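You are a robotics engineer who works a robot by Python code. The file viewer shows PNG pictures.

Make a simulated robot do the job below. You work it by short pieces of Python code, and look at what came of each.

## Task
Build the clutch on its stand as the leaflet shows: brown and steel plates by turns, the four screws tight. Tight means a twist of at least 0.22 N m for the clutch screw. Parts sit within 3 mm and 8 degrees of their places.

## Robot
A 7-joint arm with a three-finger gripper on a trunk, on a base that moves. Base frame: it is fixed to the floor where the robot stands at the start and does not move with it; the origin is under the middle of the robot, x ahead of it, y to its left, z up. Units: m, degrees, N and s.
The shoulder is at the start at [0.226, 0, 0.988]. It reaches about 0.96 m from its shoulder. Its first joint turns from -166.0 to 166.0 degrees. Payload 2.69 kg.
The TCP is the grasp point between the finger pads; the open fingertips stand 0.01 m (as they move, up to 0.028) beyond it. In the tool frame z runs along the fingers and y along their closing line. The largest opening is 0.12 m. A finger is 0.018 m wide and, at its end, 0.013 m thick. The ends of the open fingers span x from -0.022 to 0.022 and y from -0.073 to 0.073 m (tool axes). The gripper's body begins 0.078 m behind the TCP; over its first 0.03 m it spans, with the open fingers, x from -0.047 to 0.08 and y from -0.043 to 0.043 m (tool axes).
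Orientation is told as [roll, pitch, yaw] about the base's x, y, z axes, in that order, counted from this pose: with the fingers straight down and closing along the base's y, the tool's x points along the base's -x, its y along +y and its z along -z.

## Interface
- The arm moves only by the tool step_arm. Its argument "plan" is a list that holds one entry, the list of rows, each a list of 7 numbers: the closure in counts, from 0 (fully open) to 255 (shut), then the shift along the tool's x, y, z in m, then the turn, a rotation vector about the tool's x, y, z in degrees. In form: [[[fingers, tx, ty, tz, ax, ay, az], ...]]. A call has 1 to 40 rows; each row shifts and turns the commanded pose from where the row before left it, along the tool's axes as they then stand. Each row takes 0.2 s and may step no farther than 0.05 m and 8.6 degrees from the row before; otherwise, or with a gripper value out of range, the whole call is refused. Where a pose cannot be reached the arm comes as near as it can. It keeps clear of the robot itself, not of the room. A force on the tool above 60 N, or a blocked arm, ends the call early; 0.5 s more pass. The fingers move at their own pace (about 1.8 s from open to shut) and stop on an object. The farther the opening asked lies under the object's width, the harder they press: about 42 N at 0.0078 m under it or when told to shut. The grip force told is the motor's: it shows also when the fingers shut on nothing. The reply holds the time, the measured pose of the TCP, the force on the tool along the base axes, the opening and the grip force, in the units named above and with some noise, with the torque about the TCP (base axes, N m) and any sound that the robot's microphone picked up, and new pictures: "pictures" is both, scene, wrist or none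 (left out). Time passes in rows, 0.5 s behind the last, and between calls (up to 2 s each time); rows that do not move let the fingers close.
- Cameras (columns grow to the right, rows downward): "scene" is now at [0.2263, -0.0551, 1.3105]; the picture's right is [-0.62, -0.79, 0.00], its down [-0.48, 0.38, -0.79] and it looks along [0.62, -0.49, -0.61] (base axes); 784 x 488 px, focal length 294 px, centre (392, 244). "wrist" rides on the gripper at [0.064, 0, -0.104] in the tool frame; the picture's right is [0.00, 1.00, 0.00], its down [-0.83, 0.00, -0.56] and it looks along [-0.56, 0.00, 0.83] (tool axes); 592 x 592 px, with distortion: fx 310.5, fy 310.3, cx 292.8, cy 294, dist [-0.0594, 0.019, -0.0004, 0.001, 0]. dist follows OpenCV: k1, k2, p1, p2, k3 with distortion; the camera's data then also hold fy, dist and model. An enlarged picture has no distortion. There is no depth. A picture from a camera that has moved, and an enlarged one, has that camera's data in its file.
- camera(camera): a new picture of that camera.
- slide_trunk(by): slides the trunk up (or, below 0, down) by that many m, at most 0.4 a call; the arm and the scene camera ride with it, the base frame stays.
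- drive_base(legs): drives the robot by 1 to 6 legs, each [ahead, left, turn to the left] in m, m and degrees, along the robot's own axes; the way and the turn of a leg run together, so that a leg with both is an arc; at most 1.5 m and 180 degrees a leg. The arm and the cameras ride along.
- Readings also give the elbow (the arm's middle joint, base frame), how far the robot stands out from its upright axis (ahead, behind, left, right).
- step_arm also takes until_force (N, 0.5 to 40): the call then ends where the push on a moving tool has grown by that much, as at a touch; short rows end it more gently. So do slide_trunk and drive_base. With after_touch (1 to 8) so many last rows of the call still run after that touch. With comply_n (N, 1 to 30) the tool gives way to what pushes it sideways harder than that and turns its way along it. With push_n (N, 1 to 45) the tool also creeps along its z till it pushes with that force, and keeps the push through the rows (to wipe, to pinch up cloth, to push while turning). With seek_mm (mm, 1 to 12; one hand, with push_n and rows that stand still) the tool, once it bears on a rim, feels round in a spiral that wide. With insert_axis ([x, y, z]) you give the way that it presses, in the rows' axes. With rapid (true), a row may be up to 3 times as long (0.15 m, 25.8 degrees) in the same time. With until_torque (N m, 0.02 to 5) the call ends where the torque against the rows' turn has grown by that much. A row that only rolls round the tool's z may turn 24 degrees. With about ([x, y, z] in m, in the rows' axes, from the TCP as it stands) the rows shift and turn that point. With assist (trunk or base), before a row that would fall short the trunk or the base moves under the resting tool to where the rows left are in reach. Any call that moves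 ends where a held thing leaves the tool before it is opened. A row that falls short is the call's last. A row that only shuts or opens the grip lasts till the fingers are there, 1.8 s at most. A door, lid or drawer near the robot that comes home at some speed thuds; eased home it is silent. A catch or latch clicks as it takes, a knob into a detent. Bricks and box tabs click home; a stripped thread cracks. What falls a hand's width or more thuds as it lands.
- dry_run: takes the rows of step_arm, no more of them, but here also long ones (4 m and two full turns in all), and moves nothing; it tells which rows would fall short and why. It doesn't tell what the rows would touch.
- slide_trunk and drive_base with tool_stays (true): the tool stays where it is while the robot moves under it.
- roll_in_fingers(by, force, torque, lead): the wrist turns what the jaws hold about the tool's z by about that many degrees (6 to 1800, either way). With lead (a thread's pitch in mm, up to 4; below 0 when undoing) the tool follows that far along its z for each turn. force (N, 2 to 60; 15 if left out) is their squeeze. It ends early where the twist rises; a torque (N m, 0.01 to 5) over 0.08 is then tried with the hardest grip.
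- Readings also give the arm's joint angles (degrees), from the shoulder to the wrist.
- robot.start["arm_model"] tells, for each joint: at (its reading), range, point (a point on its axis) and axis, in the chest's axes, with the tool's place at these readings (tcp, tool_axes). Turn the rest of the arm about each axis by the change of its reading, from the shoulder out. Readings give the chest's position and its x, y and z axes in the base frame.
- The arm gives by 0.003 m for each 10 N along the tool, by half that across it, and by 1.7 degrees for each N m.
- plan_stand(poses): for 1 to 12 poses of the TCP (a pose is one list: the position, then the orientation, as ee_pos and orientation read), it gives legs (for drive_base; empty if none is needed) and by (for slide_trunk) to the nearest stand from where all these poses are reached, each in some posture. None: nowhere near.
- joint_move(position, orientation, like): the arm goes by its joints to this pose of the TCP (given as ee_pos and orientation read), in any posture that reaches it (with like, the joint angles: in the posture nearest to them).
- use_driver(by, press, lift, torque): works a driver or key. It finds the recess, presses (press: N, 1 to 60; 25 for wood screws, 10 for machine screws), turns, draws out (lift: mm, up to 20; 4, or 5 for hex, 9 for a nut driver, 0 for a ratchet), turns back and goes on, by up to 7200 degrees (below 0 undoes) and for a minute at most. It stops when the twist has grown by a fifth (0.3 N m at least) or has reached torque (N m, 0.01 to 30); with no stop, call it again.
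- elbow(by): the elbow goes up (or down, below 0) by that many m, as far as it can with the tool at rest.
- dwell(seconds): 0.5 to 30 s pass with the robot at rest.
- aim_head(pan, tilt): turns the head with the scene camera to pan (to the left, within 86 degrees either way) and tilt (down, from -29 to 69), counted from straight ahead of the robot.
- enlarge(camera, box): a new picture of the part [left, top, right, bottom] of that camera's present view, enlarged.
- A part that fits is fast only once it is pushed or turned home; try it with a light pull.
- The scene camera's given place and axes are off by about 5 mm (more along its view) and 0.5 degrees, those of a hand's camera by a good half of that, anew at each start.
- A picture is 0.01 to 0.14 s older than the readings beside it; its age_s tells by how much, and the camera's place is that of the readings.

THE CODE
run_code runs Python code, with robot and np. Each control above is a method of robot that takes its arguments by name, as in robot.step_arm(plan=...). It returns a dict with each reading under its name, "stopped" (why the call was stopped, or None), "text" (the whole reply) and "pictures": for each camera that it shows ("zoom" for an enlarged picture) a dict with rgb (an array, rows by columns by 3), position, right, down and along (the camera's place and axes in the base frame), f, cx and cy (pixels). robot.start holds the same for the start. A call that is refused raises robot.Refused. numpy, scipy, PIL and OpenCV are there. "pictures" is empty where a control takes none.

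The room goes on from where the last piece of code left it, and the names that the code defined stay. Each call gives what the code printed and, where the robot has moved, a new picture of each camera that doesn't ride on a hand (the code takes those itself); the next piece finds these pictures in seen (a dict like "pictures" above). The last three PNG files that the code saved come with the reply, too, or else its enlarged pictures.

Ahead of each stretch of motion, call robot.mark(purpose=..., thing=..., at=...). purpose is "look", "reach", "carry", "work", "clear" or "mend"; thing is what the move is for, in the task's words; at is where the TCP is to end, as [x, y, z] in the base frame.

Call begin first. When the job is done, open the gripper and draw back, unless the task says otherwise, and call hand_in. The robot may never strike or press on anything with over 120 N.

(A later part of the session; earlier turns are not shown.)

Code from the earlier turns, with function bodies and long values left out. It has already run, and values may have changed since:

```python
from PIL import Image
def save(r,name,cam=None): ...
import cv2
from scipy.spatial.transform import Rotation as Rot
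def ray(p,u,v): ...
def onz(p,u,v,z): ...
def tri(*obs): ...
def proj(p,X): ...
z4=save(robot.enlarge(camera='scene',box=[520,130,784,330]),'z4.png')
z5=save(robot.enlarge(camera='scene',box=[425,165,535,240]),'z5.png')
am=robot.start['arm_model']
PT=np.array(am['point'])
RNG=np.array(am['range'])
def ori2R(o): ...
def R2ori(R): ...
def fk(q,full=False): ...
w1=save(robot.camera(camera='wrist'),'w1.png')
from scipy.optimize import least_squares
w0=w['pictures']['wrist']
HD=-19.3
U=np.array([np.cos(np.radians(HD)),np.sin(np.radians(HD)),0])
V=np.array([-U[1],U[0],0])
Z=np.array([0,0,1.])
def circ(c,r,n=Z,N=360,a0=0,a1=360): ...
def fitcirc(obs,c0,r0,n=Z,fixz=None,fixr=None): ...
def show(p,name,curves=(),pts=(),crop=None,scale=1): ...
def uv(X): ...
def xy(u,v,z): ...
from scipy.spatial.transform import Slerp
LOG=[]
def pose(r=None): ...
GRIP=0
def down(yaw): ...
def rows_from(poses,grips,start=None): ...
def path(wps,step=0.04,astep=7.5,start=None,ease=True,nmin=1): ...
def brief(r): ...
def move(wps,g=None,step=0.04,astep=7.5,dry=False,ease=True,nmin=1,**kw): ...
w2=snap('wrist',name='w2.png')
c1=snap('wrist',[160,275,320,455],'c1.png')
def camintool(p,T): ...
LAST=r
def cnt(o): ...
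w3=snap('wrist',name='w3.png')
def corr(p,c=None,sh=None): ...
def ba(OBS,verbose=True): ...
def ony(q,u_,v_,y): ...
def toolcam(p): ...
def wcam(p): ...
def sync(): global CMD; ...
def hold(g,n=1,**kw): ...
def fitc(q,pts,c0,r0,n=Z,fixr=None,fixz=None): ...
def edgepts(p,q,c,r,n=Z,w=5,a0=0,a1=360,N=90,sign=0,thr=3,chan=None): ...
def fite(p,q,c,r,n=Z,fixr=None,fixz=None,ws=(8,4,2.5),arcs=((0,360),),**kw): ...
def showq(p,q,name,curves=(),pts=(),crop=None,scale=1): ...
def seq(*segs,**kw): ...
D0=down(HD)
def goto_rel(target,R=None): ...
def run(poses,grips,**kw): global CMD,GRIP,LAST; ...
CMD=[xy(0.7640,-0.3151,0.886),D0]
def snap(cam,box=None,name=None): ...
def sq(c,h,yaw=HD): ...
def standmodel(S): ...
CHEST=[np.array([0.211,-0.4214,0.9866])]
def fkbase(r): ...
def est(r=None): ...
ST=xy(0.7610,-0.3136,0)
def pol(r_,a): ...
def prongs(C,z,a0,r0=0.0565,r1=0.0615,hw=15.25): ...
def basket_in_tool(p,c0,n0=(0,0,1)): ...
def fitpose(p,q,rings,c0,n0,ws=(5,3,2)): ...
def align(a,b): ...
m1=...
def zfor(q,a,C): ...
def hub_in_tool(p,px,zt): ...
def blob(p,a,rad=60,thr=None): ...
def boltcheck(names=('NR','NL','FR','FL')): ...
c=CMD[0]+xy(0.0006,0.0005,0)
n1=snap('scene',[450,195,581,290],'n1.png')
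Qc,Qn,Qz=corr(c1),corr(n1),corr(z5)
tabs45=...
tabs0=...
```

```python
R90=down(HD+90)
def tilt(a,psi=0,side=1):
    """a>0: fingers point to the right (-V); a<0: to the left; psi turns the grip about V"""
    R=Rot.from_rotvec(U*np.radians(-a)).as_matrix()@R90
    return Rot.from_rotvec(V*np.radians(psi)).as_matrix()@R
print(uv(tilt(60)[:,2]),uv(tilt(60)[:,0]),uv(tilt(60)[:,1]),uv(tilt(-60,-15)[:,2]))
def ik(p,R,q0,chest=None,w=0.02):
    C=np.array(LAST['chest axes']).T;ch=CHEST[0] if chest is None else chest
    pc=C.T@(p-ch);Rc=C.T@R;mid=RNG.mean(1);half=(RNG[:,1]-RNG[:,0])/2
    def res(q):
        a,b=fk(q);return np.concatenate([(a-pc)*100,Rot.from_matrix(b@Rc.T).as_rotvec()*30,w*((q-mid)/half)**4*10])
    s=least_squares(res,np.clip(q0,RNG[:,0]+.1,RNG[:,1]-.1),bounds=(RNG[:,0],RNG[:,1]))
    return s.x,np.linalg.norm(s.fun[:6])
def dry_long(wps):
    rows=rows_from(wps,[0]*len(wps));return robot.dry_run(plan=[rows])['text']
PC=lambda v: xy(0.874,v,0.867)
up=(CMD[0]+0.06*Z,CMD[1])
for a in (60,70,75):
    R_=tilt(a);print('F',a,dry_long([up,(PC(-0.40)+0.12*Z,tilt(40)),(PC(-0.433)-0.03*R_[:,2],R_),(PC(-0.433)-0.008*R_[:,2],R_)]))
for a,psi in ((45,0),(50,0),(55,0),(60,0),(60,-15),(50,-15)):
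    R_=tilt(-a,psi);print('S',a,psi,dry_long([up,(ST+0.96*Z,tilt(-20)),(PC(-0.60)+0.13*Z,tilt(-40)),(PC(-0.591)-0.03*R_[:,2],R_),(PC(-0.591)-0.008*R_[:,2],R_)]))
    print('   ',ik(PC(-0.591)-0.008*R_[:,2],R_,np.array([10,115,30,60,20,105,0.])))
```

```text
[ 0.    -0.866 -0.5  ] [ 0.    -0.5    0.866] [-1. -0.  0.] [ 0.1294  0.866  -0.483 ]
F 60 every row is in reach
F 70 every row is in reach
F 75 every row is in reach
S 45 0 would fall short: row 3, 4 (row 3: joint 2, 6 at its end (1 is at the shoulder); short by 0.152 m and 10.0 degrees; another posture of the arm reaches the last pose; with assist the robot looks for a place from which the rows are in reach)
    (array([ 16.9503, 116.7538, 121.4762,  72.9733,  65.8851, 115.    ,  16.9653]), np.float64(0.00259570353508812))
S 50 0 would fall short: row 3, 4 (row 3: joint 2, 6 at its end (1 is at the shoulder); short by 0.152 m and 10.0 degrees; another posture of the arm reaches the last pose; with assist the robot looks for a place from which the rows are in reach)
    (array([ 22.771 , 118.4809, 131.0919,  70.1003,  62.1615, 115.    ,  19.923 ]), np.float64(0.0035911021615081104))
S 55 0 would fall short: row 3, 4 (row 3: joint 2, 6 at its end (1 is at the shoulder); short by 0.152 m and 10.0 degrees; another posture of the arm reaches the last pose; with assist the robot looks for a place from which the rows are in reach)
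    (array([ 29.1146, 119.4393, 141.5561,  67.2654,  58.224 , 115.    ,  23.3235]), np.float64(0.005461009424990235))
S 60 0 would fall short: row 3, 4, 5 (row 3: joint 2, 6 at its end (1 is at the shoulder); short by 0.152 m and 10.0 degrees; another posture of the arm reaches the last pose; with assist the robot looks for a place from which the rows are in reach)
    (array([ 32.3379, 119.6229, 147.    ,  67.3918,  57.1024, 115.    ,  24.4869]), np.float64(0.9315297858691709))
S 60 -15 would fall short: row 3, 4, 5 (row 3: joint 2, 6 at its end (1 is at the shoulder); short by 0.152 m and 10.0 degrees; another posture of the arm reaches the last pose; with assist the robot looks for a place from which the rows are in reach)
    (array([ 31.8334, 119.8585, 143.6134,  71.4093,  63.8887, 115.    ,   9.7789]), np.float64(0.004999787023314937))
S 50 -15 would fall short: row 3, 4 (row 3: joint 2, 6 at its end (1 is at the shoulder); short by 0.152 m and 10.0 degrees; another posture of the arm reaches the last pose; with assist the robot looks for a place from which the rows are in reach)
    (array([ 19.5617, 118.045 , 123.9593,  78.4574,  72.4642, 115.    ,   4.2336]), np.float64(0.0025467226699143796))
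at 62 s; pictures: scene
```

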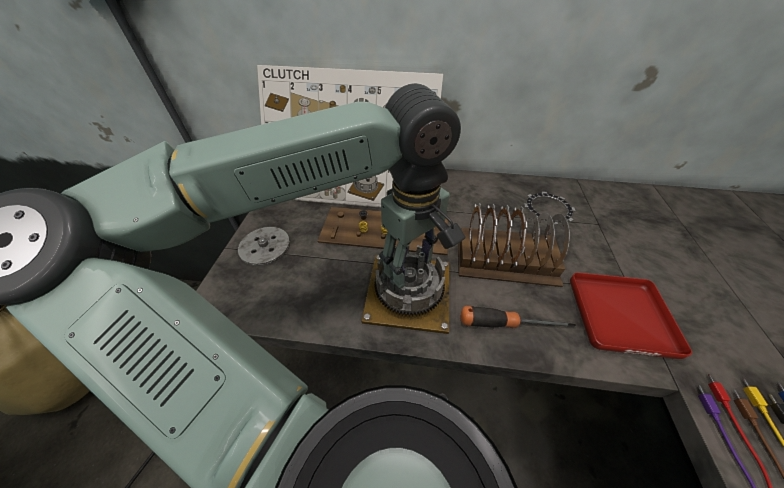

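```python
L1=np.linalg.norm(PT[3]-PT[1]);L2=np.linalg.norm(PT[5]-PT[3]);L3=np.linalg.norm(np.array(am['tcp'])-PT[5]);print(L1,L2,L3)
def swivel(S,p,R):
    W=p-L3*R[:,2];d=W-S;D=np.linalg.norm(d)
    if D>L1+L2-0.012: return None
    dh=d/D;a=(L1**2-L2**2+D**2)/(2*D);h=np.sqrt(L1**2-a**2)
    left=np.cross(Z,dh);left/=np.linalg.norm(left);upv=np.cross(dh,left)
    ph=np.radians(np.arange(0,121,2));E=S+a*dh+h*(np.outer(np.cos(ph),upv)+np.outer(np.sin(ph),left))
    q2=90+np.degrees(np.arcsin((E[:,2]-S[2])/L1));q6=np.degrees(np.arccos(((W-E)/L2)@R[:,2]))
    m=np.minimum(124-q2,115-q6);m[E[:,2]<0.93]=-99;k=m.argmax()
    return round(float(m[k]),1),int(np.degrees(ph[k]))
def keyposes(aS,aF):
    RS_=tilt(-aS);RF=tilt(aF)
    return {'S3':(PC(-0.591)-0.008*RS_[:,2],RS_),'S3up':(PC(-0.591)-0.008*RS_[:,2]+0.05*Z,RS_),'S3back':(PC(-0.591)-0.035*RS_[:,2]+0.02*Z,RS_),'F1':(PC(-0.433)-0.008*RF[:,2],RF),'F1up':(PC(-0.433)+0.05*Z,RF),
      'pF':(ST+0.93*Z,tilt(aF-90)),'pS':(ST+0.93*Z,tilt(90-aS)),'pp':(xy(0.84,0.015,0.85),D0),'scr':(xy(0.95,-0.188,0.88),D0),'st':(ST+0.95*Z,D0)}
for aS in (50,55,60):
  K=keyposes(aS,72)
  for sz in (0.987,1.03):
    for su,sv in ((0.44,-0.32),(0.44,-0.45),(0.40,-0.45),(0.44,-0.52),(0.40,-0.52),(0.36,-0.52),(0.44,-0.58),(0.40,-0.58)):
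        print(aS,sz,su,sv,{k:swivel(xy(su,sv,sz),*v) for k,v in K.items()})
q=corr(w1);print('side bench edge',[uv(onz(q,*a,0.802)) for a in [(303,5),(297,150),(291,278)]], 'front',uv(onz(q,400,283,0.802)))
print('base',uv(np.array([0.0904,-0.3859,0])))
```

```text
, 90), 'pp': (24.8, 82), 'scr': (22.4, 82), 'st': (16.8, 84)}
50 1.03 0.4 -0.45 {'S3': (7.2, 42), 'S3up': (3.5, 42), 'S3back': (4.4, 40), 'F1': (40.6, 90), 'F1up': (39.8, 94), 'pF': (12.6, 76), 'pS': (27.4, 90), 'pp': (25.0, 80), 'scr': (22.4, 82), 'st': (16.9, 84)}
50 1.03 0.44 -0.52 {'S3': (5.9, 48), 'S3up': (1.9, 50), 'S3back': (3.3, 48), 'F1': (34.2, 80), 'F1up': (33.3, 86), 'pF': (14.1, 78), 'pS': (23.0, 84), 'pp': (25.1, 78), 'scr': (22.4, 82), 'st': (16.9, 84)}
50 1.03 0.4 -0.52 {'S3': (7.0, 46), 'S3up': (3.2, 48), 'S3back': (4.5, 46), 'F1': (32.7, 76), 'F1up': (32.2, 82), 'pF': (14.4, 78), 'pS': (23.1, 84), 'pp': (25.0, 74), 'scr': (22.6, 80), 'st': (17.0, 84)}
50 1.03 0.36 -0.52 {'S3': (8.7, 44), 'S3up': (4.5, 46), 'S3back': (5.5, 44), 'F1': (30.4, 70), 'F1up': (30.1, 78), 'pF': (14.7, 78), 'pS': (22.7, 84), 'pp': None, 'scr': (22.6, 76), 'st': (16.9, 84)}
50 1.03 0.44 -0.58 {'S3': (6.5, 52), 'S3up': (2.7, 52), 'S3back': (3.0, 52), 'F1': (26.4, 66), 'F1up': (26.0, 72), 'pF': (15.8, 80), 'pS': (19.2, 78), 'pp': None, 'scr': (22.6, 80), 'st': (17.0, 84)}
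50 1.03 0.4 -0.58 {'S3': (7.7, 50), 'S3up': (3.4, 50), 'S3back': (4.5, 50), 'F1': (24.2, 62), 'F1up': (24.2, 66), 'pF': (15.6, 80), 'pS': (19.1, 78), 'pp': None, 'scr': (22.5, 76), 'st': (16.9, 84)}
55 0.987 0.44 -0.32 {'S3': (5.0, 10), 'S3up': (1.1, 10), 'S3back': (2.3, 0), 'F1': (42.2, 96), 'F1up': (41.6, 100), 'pF': (7.3, 74), 'pS': (29.6, 98), 'pp': (21.2, 84), 'scr': (18.7, 84), 'st': (13.5, 84)}
55 0.987 0.44 -0.45 {'S3': (1.8, 40), 'S3up': (-2.2, 40), 'S3back': (-1.1, 36), 'F1': (40.4, 94), 'F1up': (39.5, 98), 'pF': (9.4, 76), 'pS': (23.2, 90), 'pp': (21.2, 82), 'scr': (19.1, 82), 'st': (13.5, 84)}
55 0.987 0.4 -0.45 {'S3': (3.5, 36), 'S3up': (-0.4, 36), 'S3back': (0.7, 32), 'F1': (38.9, 92), 'F1up': (37.9, 98), 'pF': (9.6, 76), 'pS': (23.2, 90), 'pp': (21.6, 80), 'scr': (18.8, 82), 'st': (13.5, 84)}
55 0.987 0.44 -0.52 {'S3': (1.6, 44), 'S3up': (-2.6, 44), 'S3back': (-1.2, 44), 'F1': (32.6, 84), 'F1up': (31.8, 88), 'pF': (11.1, 78), 'pS': (19.2, 86), 'pp': (21.4, 78), 'scr': (18.8, 82), 'st': (13.5, 84)}
55 0.987 0.4 -0.52 {'S3': (3.1, 42), 'S3up': (-1.1, 42), 'S3back': (0.1, 42), 'F1': (31.4, 80), 'F1up': (30.5, 86), 'pF': (11.2, 78), 'pS': (19.3, 86), 'pp': (21.7, 72), 'scr': (19.0, 80), 'st': (13.4, 84)}
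55 0.987 0.36 -0.52 {'S3': (4.9, 40), 'S3up': (1.1, 40), 'S3back': (2.3, 38), 'F1': (29.2, 76), 'F1up': (28.6, 82), 'pF': (11.3, 78), 'pS': (19.3, 84), 'pp': None, 'scr': (19.0, 76), 'st': (13.2, 84)}
55 0.987 0.44 -0.58 {'S3': (2.3, 48), 'S3up': (-1.9, 48), 'S3back': (-1.2, 48), 'F1': (25.0, 70), 'F1up': (24.3, 76), 'pF': (12.4, 80), 'pS': (16.2, 80), 'pp': None, 'scr': (18.9, 80), 'st': (13.4, 84)}
55 0.987 0.4 -0.58 {'S3': (3.3, 46), 'S3up': (-0.8, 48), 'S3back': (0.5, 46), 'F1': (23.1, 64), 'F1up': (22.7, 70), 'pF': (12.3, 80), 'pS': (16.1, 80), 'pp': None, 'scr': (19.1, 76), 'st': (13.2, 84)}
55 1.03 0.44 -0.32 {'S3': (8.7, 8), 'S3up': (4.4, 10), 'S3back': (5.7, 0), 'F1': (48.7, 100), 'F1up': (49.7, 106), 'pF': (10.6, 74), 'pS': (33.3, 98), 'pp': (24.7, 84), 'scr': (22.2, 84), 'st': (16.7, 84)}
55 1.03 0.44 -0.45 {'S3': (5.5, 38), 'S3up': (1.3, 40), 'S3back': (2.6, 36), 'F1': (41.8, 92), 'F1up': (40.9, 96), 'pF': (12.3, 76), 'pS': (26.6, 90), 'pp': (24.8, 82), 'scr': (22.4, 82), 'st': (16.8, 84)}
55 1.03 0.4 -0.45 {'S3': (6.8, 34), 'S3up': (3.0, 36), 'S3back': (4.3, 32), 'F1': (40.6, 90), 'F1up': (39.8, 94), 'pF': (12.6, 76), 'pS': (26.6, 90), 'pp': (25.0, 80), 'scr': (22.4, 82), 'st': (16.9, 84)}
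55 1.03 0.44 -0.52 {'S3': (5.6, 44), 'S3up': (1.0, 44), 'S3back': (2.2, 44), 'F1': (34.2, 80), 'F1up': (33.3, 86), 'pF': (14.1, 78), 'pS': (22.5, 86), 'pp': (25.1, 78), 'scr': (22.4, 82), 'st': (16.9, 84)}
55 1.03 0.4 -0.52 {'S3': (6.8, 42), 'S3up': (2.4, 42), 'S3back': (3.7, 40), 'F1': (32.7, 76), 'F1up': (32.2, 82), 'pF': (14.4, 78), 'pS': (22.6, 86), 'pp': (25.0, 74), 'scr': (22.6, 80), 'st': (17.0, 84)}
55 1.03 0.36 -0.52 {'S3': (8.1, 38), 'S3up': (4.4, 40), 'S3back': (5.3, 38), 'F1': (30.4, 70), 'F1up': (30.1, 78), 'pF': (14.7, 78), 'pS': (22.6, 84), 'pp': None, 'scr': (22.6, 76), 'st': (16.9, 84)}
55 1.03 0.44 -0.58 {'S3': (5.5, 48), 'S3up': (1.7, 48), 'S3back': (2.3, 46), 'F1': (26.4, 66), 'F1up': (26.0, 72), 'pF': (15.8, 80), 'pS': (19.7, 80), 'pp': None, 'scr': (22.6, 80), 'st': (17.0, 84)}
55 1.03 0.4 -0.58 {'S3': (6.9, 46), 'S3up': (2.7, 46), 'S3back': (3.5, 46), 'F1': (24.2, 62), 'F1up': (24.2, 66), 'pF': (15.6, 80), 'pS': (19.6, 80), 'pp': None, 'scr': (22.5, 76), 'st': (16.9, 84)}
60 0.987 0.44 -0.32 {'S3': (4.1, 0), 'S3up': (0.4, 0), 'S3back': (-1.7, 0), 'F1': (42.2, 96), 'F1up': (41.6, 100), 'pF': (7.3, 74), 'pS': (27.7, 98), 'pp': (21.2, 84), 'scr': (18.7, 84), 'st': (13.5, 84)}
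60 0.987 0.44 -0.45 {'S3': (1.5, 34), 'S3up': (-2.4, 34), 'S3back': (-1.0, 29), 'F1': (40.4, 94), 'F1up': (39.5, 98), 'pF': (9.4, 76), 'pS': (22.3, 90), 'pp': (21.2, 82), 'scr': (19.1, 82), 'st': (13.5, 84)}
60 0.987 0.4 -0.45 {'S3': (3.2, 28), 'S3up': (-0.5, 29), 'S3back': (1.0, 26), 'F1': (38.9, 92), 'F1up': (37.9, 98), 'pF': (9.6, 76), 'pS': (22.3, 90), 'pp': (21.6, 80), 'scr': (18.8, 82), 'st': (13.5, 84)}
60 0.987 0.44 -0.52 {'S3': (1.5, 40), 'S3up': (-3.0, 40), 'S3back': (-1.6, 38), 'F1': (32.6, 84), 'F1up': (31.8, 88), 'pF': (11.1, 78), 'pS': (19.3, 86), 'pp': (21.4, 78), 'scr': (18.8, 82), 'st': (13.5, 84)}
60 0.987 0.4 -0.52 {'S3': (2.6, 38), 'S3up': (-1.2, 38), 'S3back': (0.2, 36), 'F1': (31.4, 80), 'F1up': (30.5, 86), 'pF': (11.2, 78), 'pS': (19.3, 86), 'pp': (21.7, 72), 'scr': (19.0, 80), 'st': (13.4, 84)}
60 0.987 0.36 -0.52 {'S3': (4.8, 34), 'S3up': (0.5, 34), 'S3back': (2.3, 32), 'F1': (29.2, 76), 'F1up': (28.6, 82), 'pF': (11.3, 78), 'pS': (19.0, 86), 'pp': None, 'scr': (19.0, 76), 'st': (13.2, 84)}
60 0.987 0.44 -0.58 {'S3': (1.6, 44), 'S3up': (-2.7, 44), 'S3back': (-1.8, 42), 'F1': (25.0, 70), 'F1up': (24.3, 76), 'pF': (12.4, 80), 'pS': (16.3, 82), 'pp': None, 'scr': (18.9, 80), 'st': (13.4, 84)}
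60 0.987 0.4 -0.58 {'S3': (3.0, 42), 'S3up': (-1.4, 42), 'S3back': (-0.3, 40), 'F1': (23.1, 64), 'F1up': (22.7, 70), 'pF': (12.3, 80), 'pS': (16.2, 82), 'pp': None, 'scr': (19.1, 76), 'st': (13.2, 84)}
60 1.03 0.44 -0.32 {'S3': (6.9, 0), 'S3up': (3.6, 0), 'S3back': (1.3, 0), 'F1': (48.7, 100), 'F1up': (49.7, 106), 'pF': (10.6, 74), 'pS': (30.7, 96), 'pp': (24.7, 84), 'scr': (22.2, 84), 'st': (16.7, 84)}
60 1.03 0.44 -0.45 {'S3': (5.4, 32), 'S3up': (1.0, 34), 'S3back': (2.9, 29), 'F1': (41.8, 92), 'F1up': (40.9, 96), 'pF': (12.3, 76), 'pS': (25.7, 90), 'pp': (24.8, 82), 'scr': (22.4, 82), 'st': (16.8, 84)}
60 1.03 0.4 -0.45 {'S3': (7.0, 28), 'S3up': (2.6, 29), 'S3back': (4.6, 24), 'F1': (40.6, 90), 'F1up': (39.8, 94), 'pF': (12.6, 76), 'pS': (25.7, 90), 'pp': (25.0, 80), 'scr': (22.4, 82), 'st': (16.9, 84)}
60 1.03 0.44 -0.52 {'S3': (4.7, 38), 'S3up': (0.8, 40), 'S3back': (2.3, 38), 'F1': (34.2, 80), 'F1up': (33.3, 86), 'pF': (14.1, 78), 'pS': (22.7, 86), 'pp': (25.1, 78), 'scr': (22.4, 82), 'st': (16.9, 84)}
60 1.03 0.4 -0.52 {'S3': (6.4, 36), 'S3up': (2.1, 38), 'S3back': (3.4, 34), 'F1': (32.7, 76), 'F1up': (32.2, 82), 'pF': (14.4, 78), 'pS': (22.8, 86), 'pp': (25.0, 74), 'scr': (22.6, 80), 'st': (17.0, 84)}
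60 1.03 0.36 -0.52 {'S3': (8.1, 32), 'S3up': (4.2, 34), 'S3back': (5.5, 29), 'F1': (30.4, 70), 'F1up': (30.1, 78), 'pF': (14.7, 78), 'pS': (22.5, 86), 'pp': None, 'scr': (22.6, 76), 'st': (16.9, 84)}
60 1.03 0.44 -0.58 {'S3': (4.8, 42), 'S3up': (1.1, 44), 'S3back': (2.2, 42), 'F1': (26.4, 66), 'F1up': (26.0, 72), 'pF': (15.8, 80), 'pS': (19.9, 82), 'pp': None, 'scr': (22.6, 80), 'st': (17.0, 84)}
60 1.03 0.4 -0.58 {'S3': (6.1, 40), 'S3up': (2.3, 42), 'S3back': (3.6, 40), 'F1': (24.2, 62), 'F1up': (24.2, 66), 'pF': (15.6, 80), 'pS': (19.8, 82), 'pp': None, 'scr': (22.5, 76), 'st': (16.9, 84)}
side bench edge [array([ 0.3661, -0.7494,  0.802 ]), array([ 0.4817, -0.7482,  0.802 ]), array([ 0.6363, -0.7477,  0.802 ])] front [ 0.6373 -0.6035  0.802 ]
base [ 0.2129 -0.3343  0.    ]
at 62 s; pictures: none, as the robot has not moved
```

```python
def swivel(S,p,R,lo=-30):
    W=p-L3*R[:,2];d=W-S;D=np.linalg.norm(d)
    if D>L1+L2-0.012: return (-50,0)
    dh=d/D;a=(L1**2-L2**2+D**2)/(2*D);h=np.sqrt(L1**2-a**2)
    left=np.cross(Z,dh);left/=np.linalg.norm(left);upv=np.cross(dh,left)
    ph=np.radians(np.arange(0,121,2));E=S+a*dh+h*(np.outer(np.cos(ph),upv)+np.outer(np.sin(ph),left))
    q2=90+np.degrees(np.arcsin((E[:,2]-S[2])/L1));q6=np.degrees(np.arccos(((W-E)/L2)@R[:,2]))
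    m=np.minimum(124-q2,115-q6);m[E[:,2]<0.93]=-99;k=m.argmax()
    return round(float(m[k]),1),int(round(np.degrees(ph[k])))
print(uv(CHEST[0]+np.array(LAST['chest axes']).T@PT[1]))
for a,psi in ((55,0),(60,0),(55,-12),(60,-12),(65,-12)):
  R_=tilt(-a,psi)
  for su,sv in ((0.44,-0.33),(0.40,-0.33),(0.36,-0.33),(0.40,-0.38),(0.36,-0.38),(0.33,-0.40),(0.33,-0.44)):
    S=xy(su,sv,1.03)
    print(a,psi,su,sv,[swivel(S,PC(v)-0.008*R_[:,2]+dz*Z+dv*V,R_) for v,dz,dv in ((-0.591,0,0),(-0.591,0.03,0),(-0.591,0.012,-0.02),(-0.538,0,0),(-0.538,0.03,0))],'scr',swivel(S,xy(0.95,-0.188,0.86),D0),'pp',swivel(S,xy(0.84,0.015,0.85),D0))
```

```text
[ 0.4383 -0.3239  0.9866]
55 0 0.44 -0.33 [(8.1, 14), (5.4, 14), (8.5, 2), (6.4, 30), (3.9, 30)] scr (23.8, 84) pp (24.7, 84)
55 0 0.4 -0.33 [(9.8, 0), (7.8, 0), (6.0, 0), (8.3, 22), (5.6, 22)] scr (23.9, 82) pp (24.6, 82)
55 0 0.36 -0.33 [(6.0, 0), (4.1, 0), (1.4, 0), (11.4, 8), (8.9, 10)] scr (24.1, 82) pp (25.0, 82)
55 0 0.4 -0.38 [(8.3, 22), (5.9, 22), (8.2, 14), (7.2, 32), (4.5, 34)] scr (24.1, 82) pp (25.0, 82)
55 0 0.36 -0.38 [(11.7, 6), (9.1, 8), (10.0, 0), (9.4, 26), (6.7, 26)] scr (23.8, 82) pp (24.6, 82)
55 0 0.33 -0.4 [(13.4, 0), (11.2, 0), (9.9, 0), (10.8, 24), (8.2, 24)] scr (23.9, 80) pp (24.7, 78)
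55 0 0.33 -0.44 [(11.3, 20), (8.7, 22), (11.0, 12), (10.1, 32), (7.5, 32)] scr (24.2, 78) pp (25.0, 76)
60 0 0.44 -0.33 [(8.3, 0), (6.3, 0), (4.7, 0), (6.8, 20), (3.9, 22)] scr (23.8, 84) pp (24.7, 84)
60 0 0.4 -0.33 [(5.5, 0), (3.7, 0), (1.6, 0), (9.2, 8), (6.5, 12)] scr (23.9, 82) pp (24.6, 82)
60 0 0.36 -0.33 [(1.5, 0), (-0.0, 0), (-50, 0), (9.8, 0), (8.1, 0)] scr (24.1, 82) pp (25.0, 82)
60 0 0.4 -0.38 [(9.5, 8), (6.8, 10), (9.0, 0), (7.4, 24), (4.8, 26)] scr (24.1, 82) pp (25.0, 82)
60 0 0.36 -0.38 [(9.4, 0), (7.7, 0), (5.9, 0), (9.9, 16), (7.3, 18)] scr (23.8, 82) pp (24.6, 82)
60 0 0.33 -0.4 [(9.5, 0), (8.0, 0), (6.0, 0), (11.8, 12), (9.2, 14)] scr (23.9, 80) pp (24.7, 78)
60 0 0.33 -0.44 [(12.6, 6), (9.8, 8), (11.6, 0), (10.3, 24), (7.7, 24)] scr (24.2, 78) pp (25.0, 76)
55 -12 0.44 -0.33 [(7.5, 24), (5.2, 26), (7.3, 20), (6.2, 34), (3.9, 36)] scr (23.8, 84) pp (24.7, 84)
55 -12 0.4 -0.33 [(9.9, 16), (7.4, 18), (10.3, 6), (7.9, 30), (5.8, 32)] scr (23.9, 82) pp (24.6, 82)
55 -12 0.36 -0.33 [(13.4, 0), (11.3, 0), (9.7, 0), (10.2, 24), (8.0, 26)] scr (24.1, 82) pp (25.0, 82)
55 -12 0.4 -0.38 [(8.1, 30), (5.5, 32), (7.6, 26), (7.5, 38), (4.7, 38)] scr (24.1, 82) pp (25.0, 82)
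55 -12 0.36 -0.38 [(10.5, 24), (7.9, 26), (10.3, 18), (9.1, 34), (6.6, 36)] scr (23.8, 82) pp (24.6, 82)
55 -12 0.33 -0.4 [(11.8, 22), (9.5, 24), (11.8, 16), (10.6, 34), (7.9, 36)] scr (23.9, 80) pp (24.7, 78)
55 -12 0.33 -0.44 [(10.8, 32), (8.1, 32), (10.2, 28), (9.8, 40), (7.8, 40)] scr (24.2, 78) pp (25.0, 76)
60 -12 0.44 -0.33 [(8.5, 12), (5.8, 14), (9.1, 0), (6.4, 26), (3.9, 28)] scr (23.8, 84) pp (24.7, 84)
60 -12 0.4 -0.33 [(10.9, 0), (9.2, 0), (7.4, 0), (8.4, 20), (5.9, 22)] scr (23.9, 82) pp (24.6, 82)
60 -12 0.36 -0.33 [(8.3, 0), (6.7, 0), (4.4, 0), (11.4, 10), (8.7, 12)] scr (24.1, 82) pp (25.0, 82)
60 -12 0.4 -0.38 [(8.7, 20), (6.0, 22), (8.5, 14), (7.2, 30), (4.7, 32)] scr (24.1, 82) pp (25.0, 82)
60 -12 0.36 -0.38 [(11.6, 8), (9.1, 12), (11.9, 0), (9.4, 26), (6.7, 26)] scr (23.8, 82) pp (24.6, 82)
60 -12 0.33 -0.4 [(13.3, 6), (10.7, 10), (12.6, 0), (10.8, 24), (8.4, 26)] scr (23.9, 80) pp (24.7, 78)
60 -12 0.33 -0.44 [(11.3, 22), (8.7, 24), (11.0, 16), (10.0, 32), (7.4, 32)] scr (24.2, 78) pp (25.0, 76)
65 -12 0.44 -0.33 [(7.9, 0), (6.2, 0), (4.6, 0), (7.2, 16), (4.4, 18)] scr (23.8, 84) pp (24.7, 84)
65 -12 0.4 -0.33 [(5.9, 0), (4.4, 0), (2.4, 0), (9.9, 6), (7.1, 10)] scr (23.9, 82) pp (24.6, 82)
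65 -12 0.36 -0.33 [(3.1, 0), (1.9, 0), (-0.9, 0), (10.7, 0), (9.3, 0)] scr (24.1, 82) pp (25.0, 82)
65 -12 0.4 -0.38 [(10.1, 6), (7.2, 8), (9.3, 0), (7.7, 22), (4.8, 24)] scr (24.1, 82) pp (25.0, 82)
65 -12 0.36 -0.38 [(10.3, 0), (8.9, 0), (7.2, 0), (10.3, 14), (7.6, 16)] scr (23.8, 82) pp (24.6, 82)
65 -12 0.33 -0.4 [(11.0, 0), (9.7, 0), (7.9, 0), (12.0, 12), (9.2, 16)] scr (23.9, 80) pp (24.7, 78)
65 -12 0.33 -0.44 [(12.8, 8), (9.9, 10), (13.0, 0), (10.5, 22), (7.9, 24)] scr (24.2, 78) pp (25.0, 76)
at 62 s; pictures: none, as the robot has not moved
```

```python
def dryp(wps,step=0.06,astep=12):
    ps,_=path(wps,step,astep,ease=False)
    return len(ps),robot.dry_run(plan=[rows_from(ps,[0]*len(ps))])['text']
for a,psi in ((45,0),(55,0),(55,-12),(60,-12)):
  for v in (-0.591,-0.538):
    R_=tilt(-a,psi);g=PC(v)-0.008*R_[:,2]
    print(a,psi,v,dryp([(ST+0.95*Z,CMD[1]),(xy(0.85,-0.50,0.96),tilt(0)),(xy(0.874,v-0.06,0.93),tilt(-25,psi/2)),(g-0.035*R_[:,2],R_),(g,R_),(g+0.03*Z,R_)]))
```

```text
45 0 -0.591 (11, 'every row is in reach')
45 0 -0.538 (10, 'every row is in reach')
55 0 -0.591 (12, 'every row is in reach')
55 0 -0.538 (11, 'would fall short: row 11 (row 11: joint 2, 6 at its end (1 is at the shoulder); short by 0.017 m and 0.0 degrees; another posture of the arm reaches the last pose; with assist the robot looks for a place from which the rows are in reach)')
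55 -12 -0.591 (12, 'every row is in reach')
55 -12 -0.538 (11, 'would fall short: row 11 (row 11: joint 2, 6 at its end (1 is at the shoulder); short by 0.015 m and 0.0 degrees; another posture of the arm reaches the last pose; with assist the robot looks for a place from which the rows are in reach)')
60 -12 -0.591 (12, 'would fall short: row 11 (row 11: joint 3, 6 at its end (1 is at the shoulder); short by 0.004 m and 3.0 degrees; another posture of the arm reaches the last pose; with assist the robot looks for a place from which the rows are in reach)')
60 -12 -0.538 (12, 'would fall short: row 12 (row 12: joint 2, 6 at its end (1 is at the shoulder); short by 0.022 m and 0.0 degrees; another posture of the arm reaches the last pose; with assist the robot looks for a place from which the rows are in reach)')
at 62 s; pictures: scene
```

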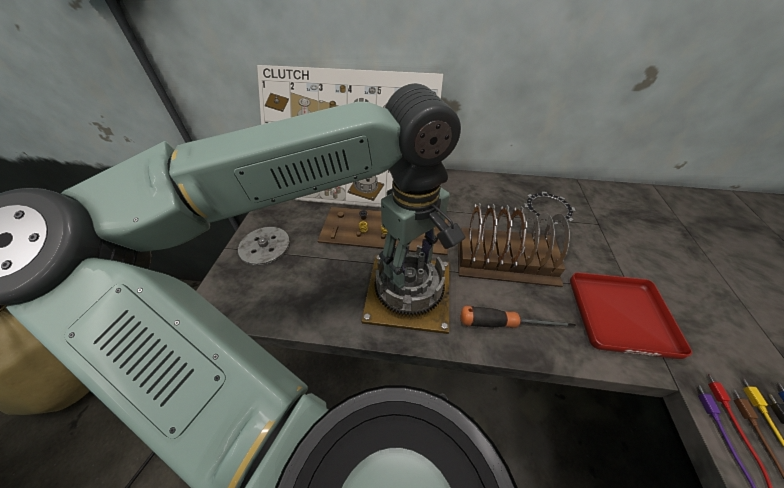

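```python
T0,R0_=pose(robot.start)
def to_tool(p,T,R):
    q=dict(p);q['position']=R.T@(p['position']-T)
    for k in ('right','down','along'): q[k]=R.T@p[k]
    return q
qt=to_tool(corr(z4),T0,R0_)
for y in (0.0,0.015):
    print(y,[ony(qt,*a,y) for a in [(313,195),(343,130),(345,210),(385,125)]])
hs=snap('scene',[365,160,496,290],'hs.png')
T,R=est();qt2=to_tool(corr(hs),T,R)
def box(x0,x1,y0,y1,z0,z1):
    return np.array([(x0,y0,z0),(x1,y0,z0),(x1,y1,z0),(x0,y1,z0),(x0,y0,z0),(x0,y0,z1),(x1,y0,z1),(x1,y0,z0),(x1,y0,z1),(x1,y1,z1),(x1,y1,z0),(x1,y1,z1),(x0,y1,z1),(x0,y1,z0),(x0,y1,z1),(x0,y0,z1)])
_=showq(z4,qt,'o.png',[box(-0.035,0.035,-0.043,0.043,-0.078,-0.14),box(-0.062,-0.035,-0.015,0.015,-0.095,-0.135),box(0.055,0.085,-0.015,0.015,-0.095,-0.135),circ([0,0,-0.165],0.045),box(-0.022,0.022,0.06,0.073,0.01,-0.045)],scale=1.5)
for p,a,b,c_ in ((w0,(457,229),(146,257),(157,290)),(w2,(413,218),(186,246),(194,279)),(m1,(394,216),(203,244),(209,274)),(w3,(359,212),(236,239),(240,274))):
    q=toolcam(p);o,d=ray(q,*a);A_=o+d*(0.0212-o[0])/d[0];o,d=ray(q,*b);B_=o+d*(0.0085-o[0])/d[0];o,d=ray(q,*c_);C_=o+d*(-0.0085-o[0])/d[0];print(A_,B_,C_)
```

```text
0.0 [array([-0.0499,  0.    , -0.0854]), array([-0.0505,  0.    , -0.1199]), array([-0.0347,  0.    , -0.0843]), array([-0.0363,  0.    , -0.1278])]
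0.015 [array([-0.0463,  0.015 , -0.0927]), array([-0.0469,  0.015 , -0.1259]), array([-0.0317,  0.015 , -0.0916]), array([-0.0333,  0.015 , -0.1334])]
[0.0212 0.0612 0.0048] [ 0.0085 -0.0602  0.0051] [-0.0085 -0.0604  0.0068]
[0.0212 0.0479 0.0161] [ 0.0085 -0.0468  0.0153] [-0.0085 -0.0465  0.0162]
[0.0212 0.0406 0.0181] [ 0.0085 -0.04    0.0174] [-0.0085 -0.0406  0.0208]
[0.0212 0.0269 0.0226] [ 0.0085 -0.0264  0.0227] [-0.0085 -0.0259  0.0209]
at 62 s; pictures: hs.png, o.png
```

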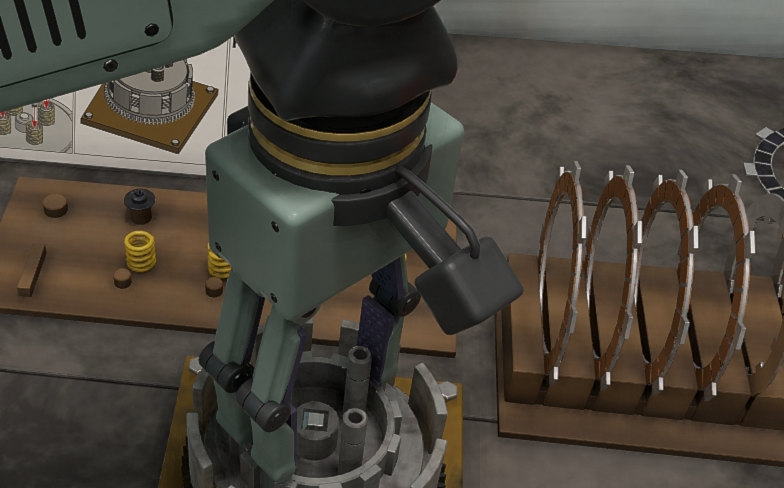

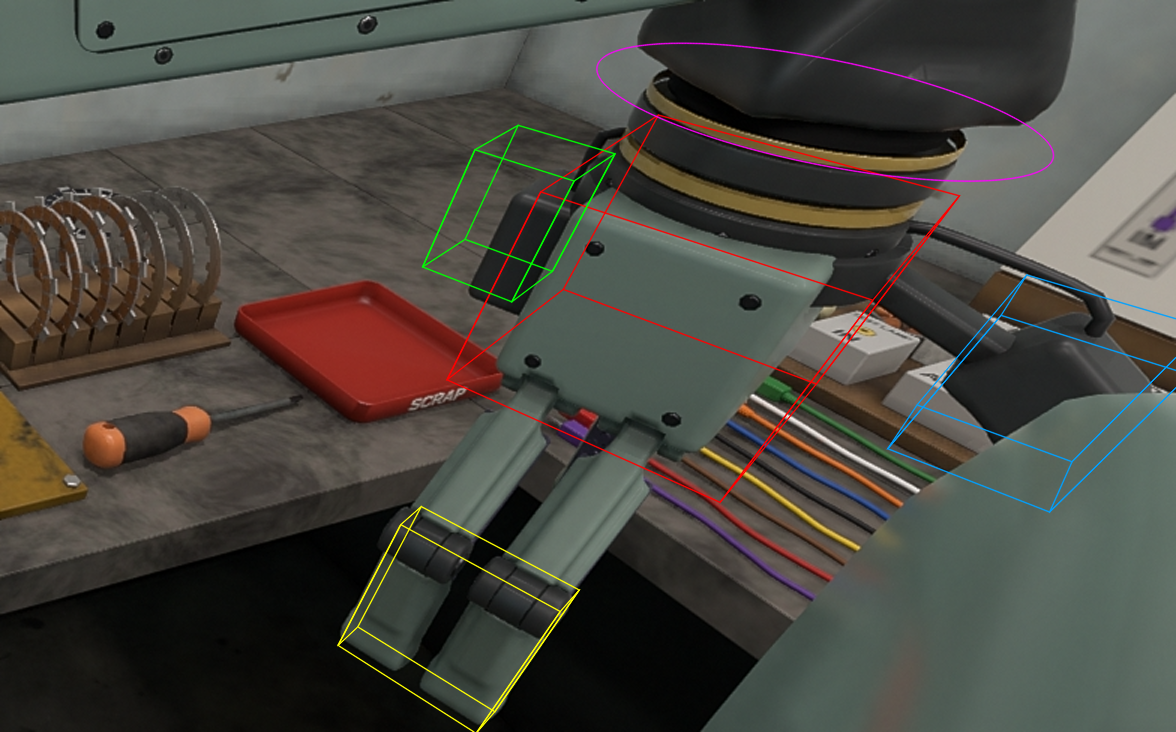

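```python
def rectify(p,q,C,e1,e2,half=0.07,ppm=5000):
    n=int(2*half*ppm);t=(np.arange(n)+0.5)/ppm-half
    X=C+t[None,:,None]*e1+t[:,None,None]*(-e2)
    m=proj(q,X.reshape(-1,3)).reshape(n,n,2).astype(np.float32)
    return np.ascontiguousarray(cv2.remap(p['rgb'],m[...,0],m[...,1],cv2.INTER_CUBIC))
def rings_on(im,radii,angs=(),ppm=5000,r0=0.03,r1=0.066,off=(0,0)):
    n=im.shape[0];cx=n/2-0.5+off[0]*ppm;cy=n/2-0.5-off[1]*ppm
    for r_ in radii: cv2.circle(im,(int(cx*16),int(cy*16)),int(r_*ppm*16),(0,255,0),1,cv2.LINE_AA,4)
    for a in angs:
        c_,s_=np.cos(np.radians(a)),np.sin(np.radians(a))
        cv2.line(im,(int(cx+r0*ppm*c_),int(cy-r0*ppm*s_)),(int(cx+r1*ppm*c_),int(cy-r1*ppm*s_)),(255,0,0),1,cv2.LINE_AA)
    return im
i1=rings_on(rectify(z5,Qz,PC(-0.4315),-U,Z),[0.054,0.043,0.0605],np.arange(22.5,360,45),r0=0.058)
i2=rings_on(rectify(z5,Qz,PC(-0.590),-U,Z),[0.054,0.042,0.0385],np.arange(0,360,30),r0=0.03,r1=0.036)
Image.fromarray(np.hstack([i1,i2])).save('o.png')
i1=rings_on(rectify(n1,Qn,PC(-0.590),-U,Z),[0.054,0.042,0.0385],np.arange(0,360,30),r0=0.03,r1=0.036)
i2=rings_on(rectify(n1,Qn,PC(-0.511),-U,Z),[0.054,0.043,0.0605],np.arange(22.5,360,45),r0=0.058)
Image.fromarray(np.hstack([i1,i2])).save('o2.png')
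```

```text
at 62 s; pictures: o.png, o2.png
```

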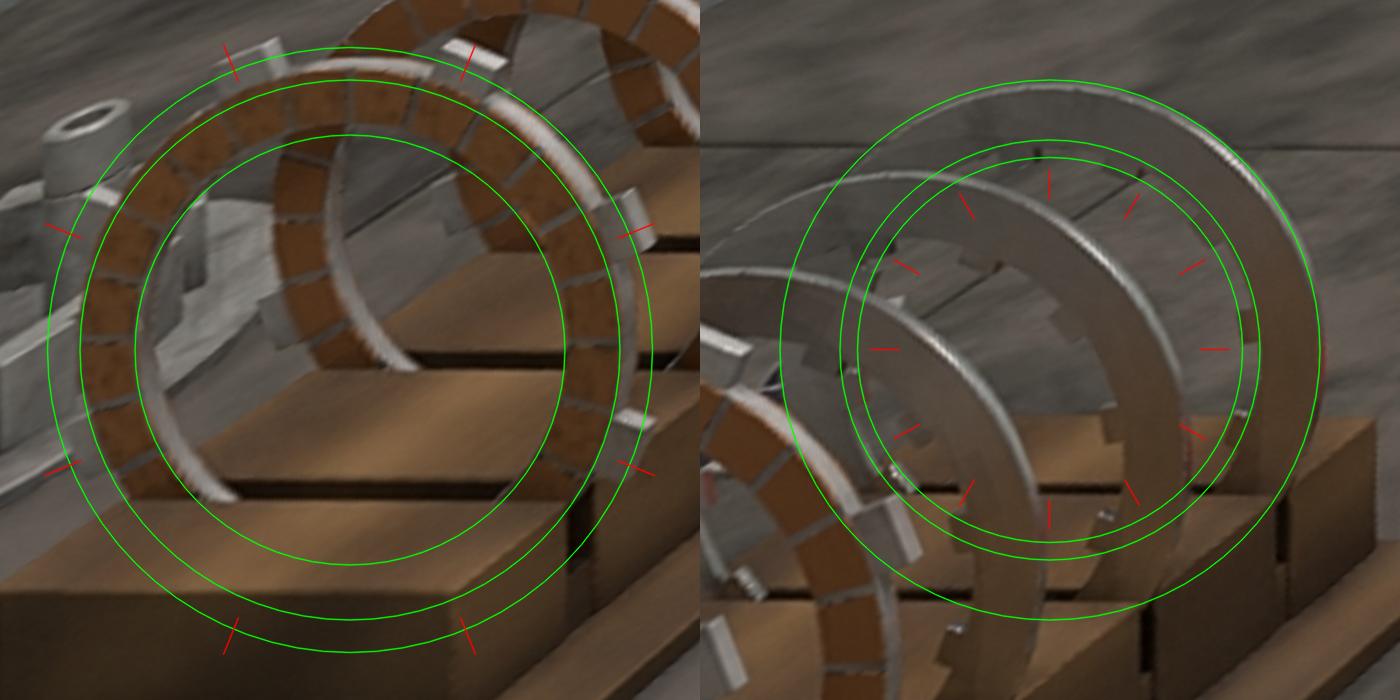

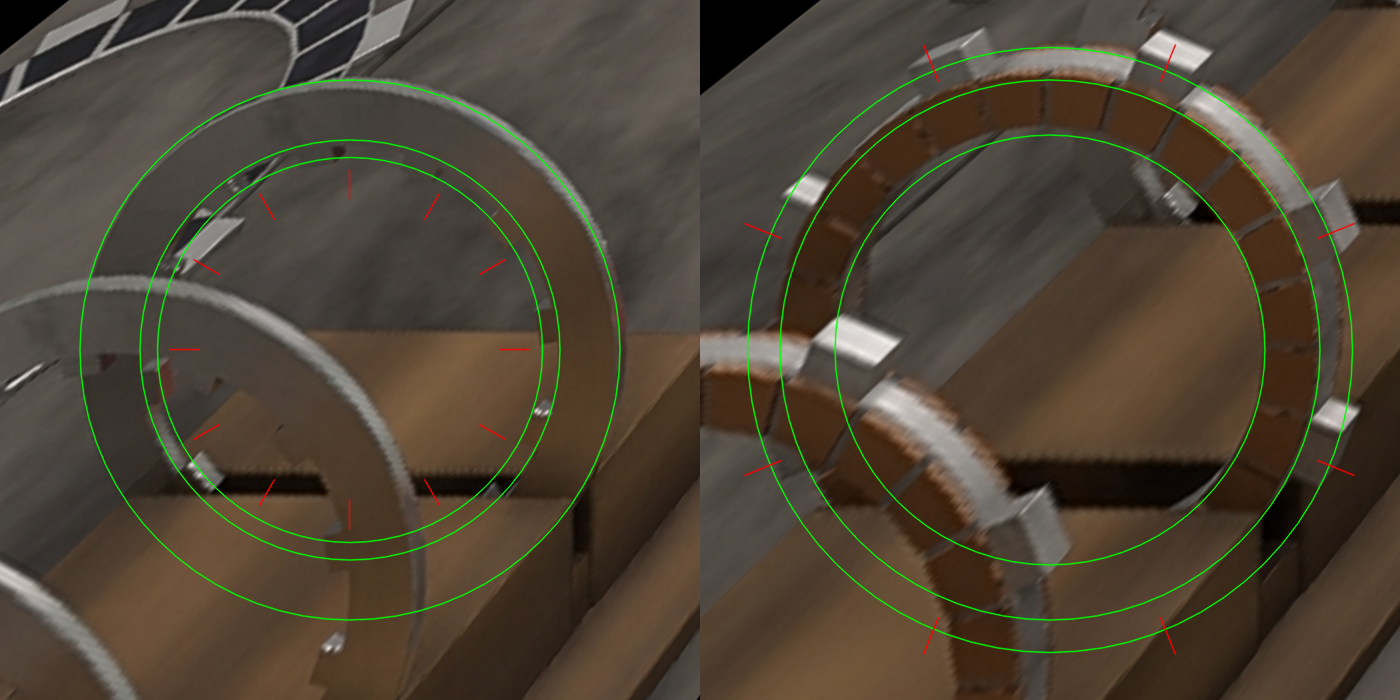

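```python
def tipz(w_): return float(np.interp(w_,[0,0.03,0.052,0.079,0.092,0.108,0.1204],[0.0275,0.027,0.025,0.021,0.0185,0.0138,0.009]))
def boxpts(x0,x1,y0,y1,z0,z1,d=0.006):
    g=[np.linspace(a,b,max(2,int(abs(b-a)/d)+1)) for a,b in ((x0,x1),(y0,y1),(z0,z1))]
    Pn=np.stack(np.meshgrid(*g,indexing='ij'),-1);m=np.zeros(Pn.shape[:3],bool);m[[0,-1]]=True;m[:,[0,-1]]=True;m[:,:,[0,-1]]=True
    return Pn[m]
def cylpts(r_,z0,z1):
    return np.array([(r_*np.cos(a),r_*np.sin(a),z_) for a in np.linspace(0,2*np.pi,24,endpoint=False) for z_ in np.linspace(z0,z1,8)])
BODY=np.concatenate([boxpts(-0.029,0.029,-0.044,0.044,-0.135,-0.078),boxpts(-0.048,-0.029,-0.016,0.016,-0.13,-0.083),boxpts(0.05,0.086,-0.016,0.016,-0.135,-0.088),cylpts(0.042,-0.2,-0.135),cylpts(0.062,-0.29,-0.185)])
def handpts(w_):
    h=w_/2;t=tipz(w_);out=[]
    for s_,xs in ((1,(0.004,0.022)),(1,(-0.022,-0.004)),(-1,(-0.009,0.009))):
        out.append(boxpts(*xs,s_*h,s_*(h+0.013),t-0.05,t,0.004))
        out.append(boxpts(xs[0]-0.002,xs[1]+0.002,s_*(h+0.001),s_*(h+0.02),t-0.066,t-0.046))
        for f_ in np.linspace(0,1,6):
            yc=(h+0.01)*(1-f_)+0.033*f_;zc=(t-0.056)*(1-f_)-0.085*f_
            out.append(boxpts(*xs,s_*(yc-0.009),s_*(yc+0.009),zc-0.005,zc+0.005))
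    return np.concatenate(out+[BODY])
def sdbox(Q,lo,hi):
    d=np.maximum(np.array(lo)-Q,Q-np.array(hi));return np.linalg.norm(np.maximum(d,0),axis=1)+np.minimum(d.max(1),0)
def sdcyl(Q,c,r_,z0,z1):
    d=np.stack([np.hypot(Q[:,0]-c[0],Q[:,1]-c[1])-r_,np.maximum(z0-Q[:,2],Q[:,2]-z1)],1);return np.linalg.norm(np.maximum(d,0),axis=1)+np.minimum(d.max(1),0)
PLATES={'F1':-0.433,'F2':-0.4595,'F3':-0.486,'F4':-0.512,'S1':-0.538,'S2':-0.5645,'S3':-0.591}
INRACK=set(PLATES)
def sdplate(Q,v,fr):
    a=Q[:,0]-0.874;b=Q[:,2]-(0.869 if fr else 0.866);rr=np.hypot(a,b);an=np.degrees(np.arctan2(b,a))%45
    R_=np.where(fr&(np.abs(an-22.5)<6.5),0.0608,0.054)
    d=np.stack([rr-R_,np.abs(Q[:,1]-v)-0.002],1);return np.linalg.norm(np.maximum(d,0),axis=1)+np.minimum(d.max(1),0)
def obstacles(Q,skip=()):
    s_=uv(ST);o={'table':Q[:,2]-0.802,'basket':np.minimum(sdcyl(Q,s_,0.0615,0.8,0.8745),sdcyl(Q,s_,0.068,0.8,0.836)),'posts':sdcyl(Q,s_,0.032,0.8,0.899),
       'board':np.minimum(sdbox(Q,(0.895,-0.368,0.8),(0.962,-0.175,0.831)),sdbox(Q,(0.865,-0.39,0.8),(0.97,-0.10,0.817))),
       'block':sdbox(Q,(0.829,-0.611,0.8),(0.919,-0.414,0.838)),'rackbase':sdbox(Q,(0.808,-0.616,0.8),(0.94,-0.41,0.809)),
       'driver':sdbox(Q,(0.69,-0.62,0.8),(0.735,-0.41,0.836)),'tray':sdbox(Q,(0.65,-0.80,0.8),(0.84,-0.62,0.825)),
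       'leaflet':np.maximum((1.003+0.58*(Q[:,2]-0.802)-Q[:,0])*0.865,np.maximum(-0.345-Q[:,1],Q[:,2]-1.07)),'pp':sdcyl(Q,(0.84,0.016),0.055,0.8,0.824)}
    for k in INRACK: o[k]=sdplate(Q,PLATES[k],k[0]=='F')
    return {k:v for k,v in o.items() if k not in skip}
UVM=np.array([U,V,Z])
def clear(poses,ws,extra=None,skip=(),top=4,sub=3,start=None):
    best={};prev=start or tuple(CMD)
    if np.isscalar(ws): ws=[ws]*len(poses)
    for i,((p,R),w_) in enumerate(zip(poses,ws)):
        H=handpts(w_)
        if extra is not None: H=np.concatenate([H,extra])
        sl=Slerp([0,1],Rot.from_matrix([prev[1],R]))
        for t in np.arange(1,sub+1)/sub:
            Q=((prev[0]*(1-t)+p*t)+H@sl(t).as_matrix().T)@UVM.T
            for k,d in obstacles(Q,skip).items():
                m=d.min()
                if k not in best or m<best[k][0]: best[k]=(round(float(m)*1000,1)/1000,i)
        prev=(p,R)
    return sorted([(round(v[0]*1000,1),k,v[1]) for k,v in best.items()])[:top]
def check(*segs,extra=None,skip=(),dry=True,start=None):
    st=list(start or CMD);s0_=tuple(st);poses=[];grips=[];gcur=GRIP
    for s_ in segs:
        if isinstance(s_[0],str): continue
        wps,g,step=s_[:3];astep=s_[3] if len(s_)>3 else 7.5
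        ps,fr=path(wps,step,astep,start=st)
        if g is None: g=gcur
        gs=[g(x) if callable(g) else g for x in fr];poses+=ps;grips+=gs;st=list(ps[-1]);gcur=gs[-1]
    ws=[0.1204*(1-g/255) for g in grips]
    c=clear(poses,ws,extra,skip,start=s0_);t=robot.dry_run(plan=[rows_from(poses,grips)])['text'] if dry else ''
    print(len(poses),'rows; clearance mm',c,t);return c[0][0],('every row' in t)
robot.mark(purpose='clear',thing='hub',at=list(CMD[0]+0.044*Z))
r=seq(('grip',cnt(0.072),1))
z_before=LAST['chest position'][2]
r=robot.slide_trunk(by=0.044);LAST=r;LOG.append((r,None));brief(r);print(r['text'])
CHEST[0]=np.array([0.211,-0.4214,r['chest position'][2]])
CMD=[CMD[0]+0.044*Z,CMD[1]]
print(uv(est()[0]),uv(CMD[0]))
p1=snap('wrist',[175,80,425,330],'p1.png')
p2=snap('scene',[345,235,476,335],'p2.png')
```

```text
t 62.9 uvz [ 0.762  -0.3125  0.9005] ori [-0.1, 0.3, 26.1] F [-0.9, -0.3, 0.4] T [0.02, -0.02, -0.01] open 0.0712 gf 0.0 q [-69.9, 104.3, 68.6, 131.9, 64.7, 95.3, 70.9] stopped None
  > mean force: [-0.19, -1.19, -0.49]
  > joints allow a turn about the tool's z of: [110.0, -70.0]
  fk [ 0.7616 -0.3121  0.9019] fk-cmd mm [-1.6  2.5 -0.1] read-cmd [-1.2  2.1 -1.5] deg [-0.38  0.29 -0.05] chest [0.2118, -0.4224, 0.9848]
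t 64.1 uvz [ 0.7615 -0.3127  0.9442] ori [-0.1, 0.3, 26.1] F [-0.4, -0.4, -0.4] T [0.01, 0.01, 0.01] open 0.0712 gf 0.2 q [-69.9, 104.3, 68.8, 132.0, 64.9, 95.1, 70.9] stopped None
clock: 64.1
ee_pos: [0.6154, -0.5468, 0.9442]
orientation: [-0.1, 0.3, 26.1]
wrist_force: [-0.4, -0.4, -0.4]
wrist_torque: [0.01, 0.01, 0.01]
opening: 0.0712
gripper_force: 0.2
joint angles: [-69.9, 104.3, 68.8, 132.0, 64.9, 95.1, 70.9]
elbow: [0.5435, -0.1953, 1.1319]
trunk travel left (down, up): [-0.606, 0.007]
robot x, y, heading: [0.0904, -0.3859, -16.9]
stands out: [0.598, 0.306, 0.379, 0.306]
chest position: [0.2124, -0.4223, 1.03]
chest axes: [[0.9564, -0.292, -0.0001], [0.292, 0.9564, 0.0], [0.0001, 0.0, 1.0]]
head pan, tilt: [5.0, 48.0]
[ 0.7618 -0.3124  0.9448] [ 0.7632 -0.3146  0.946 ]
at 64 s; pictures: scene, p1.png, p2.png
```

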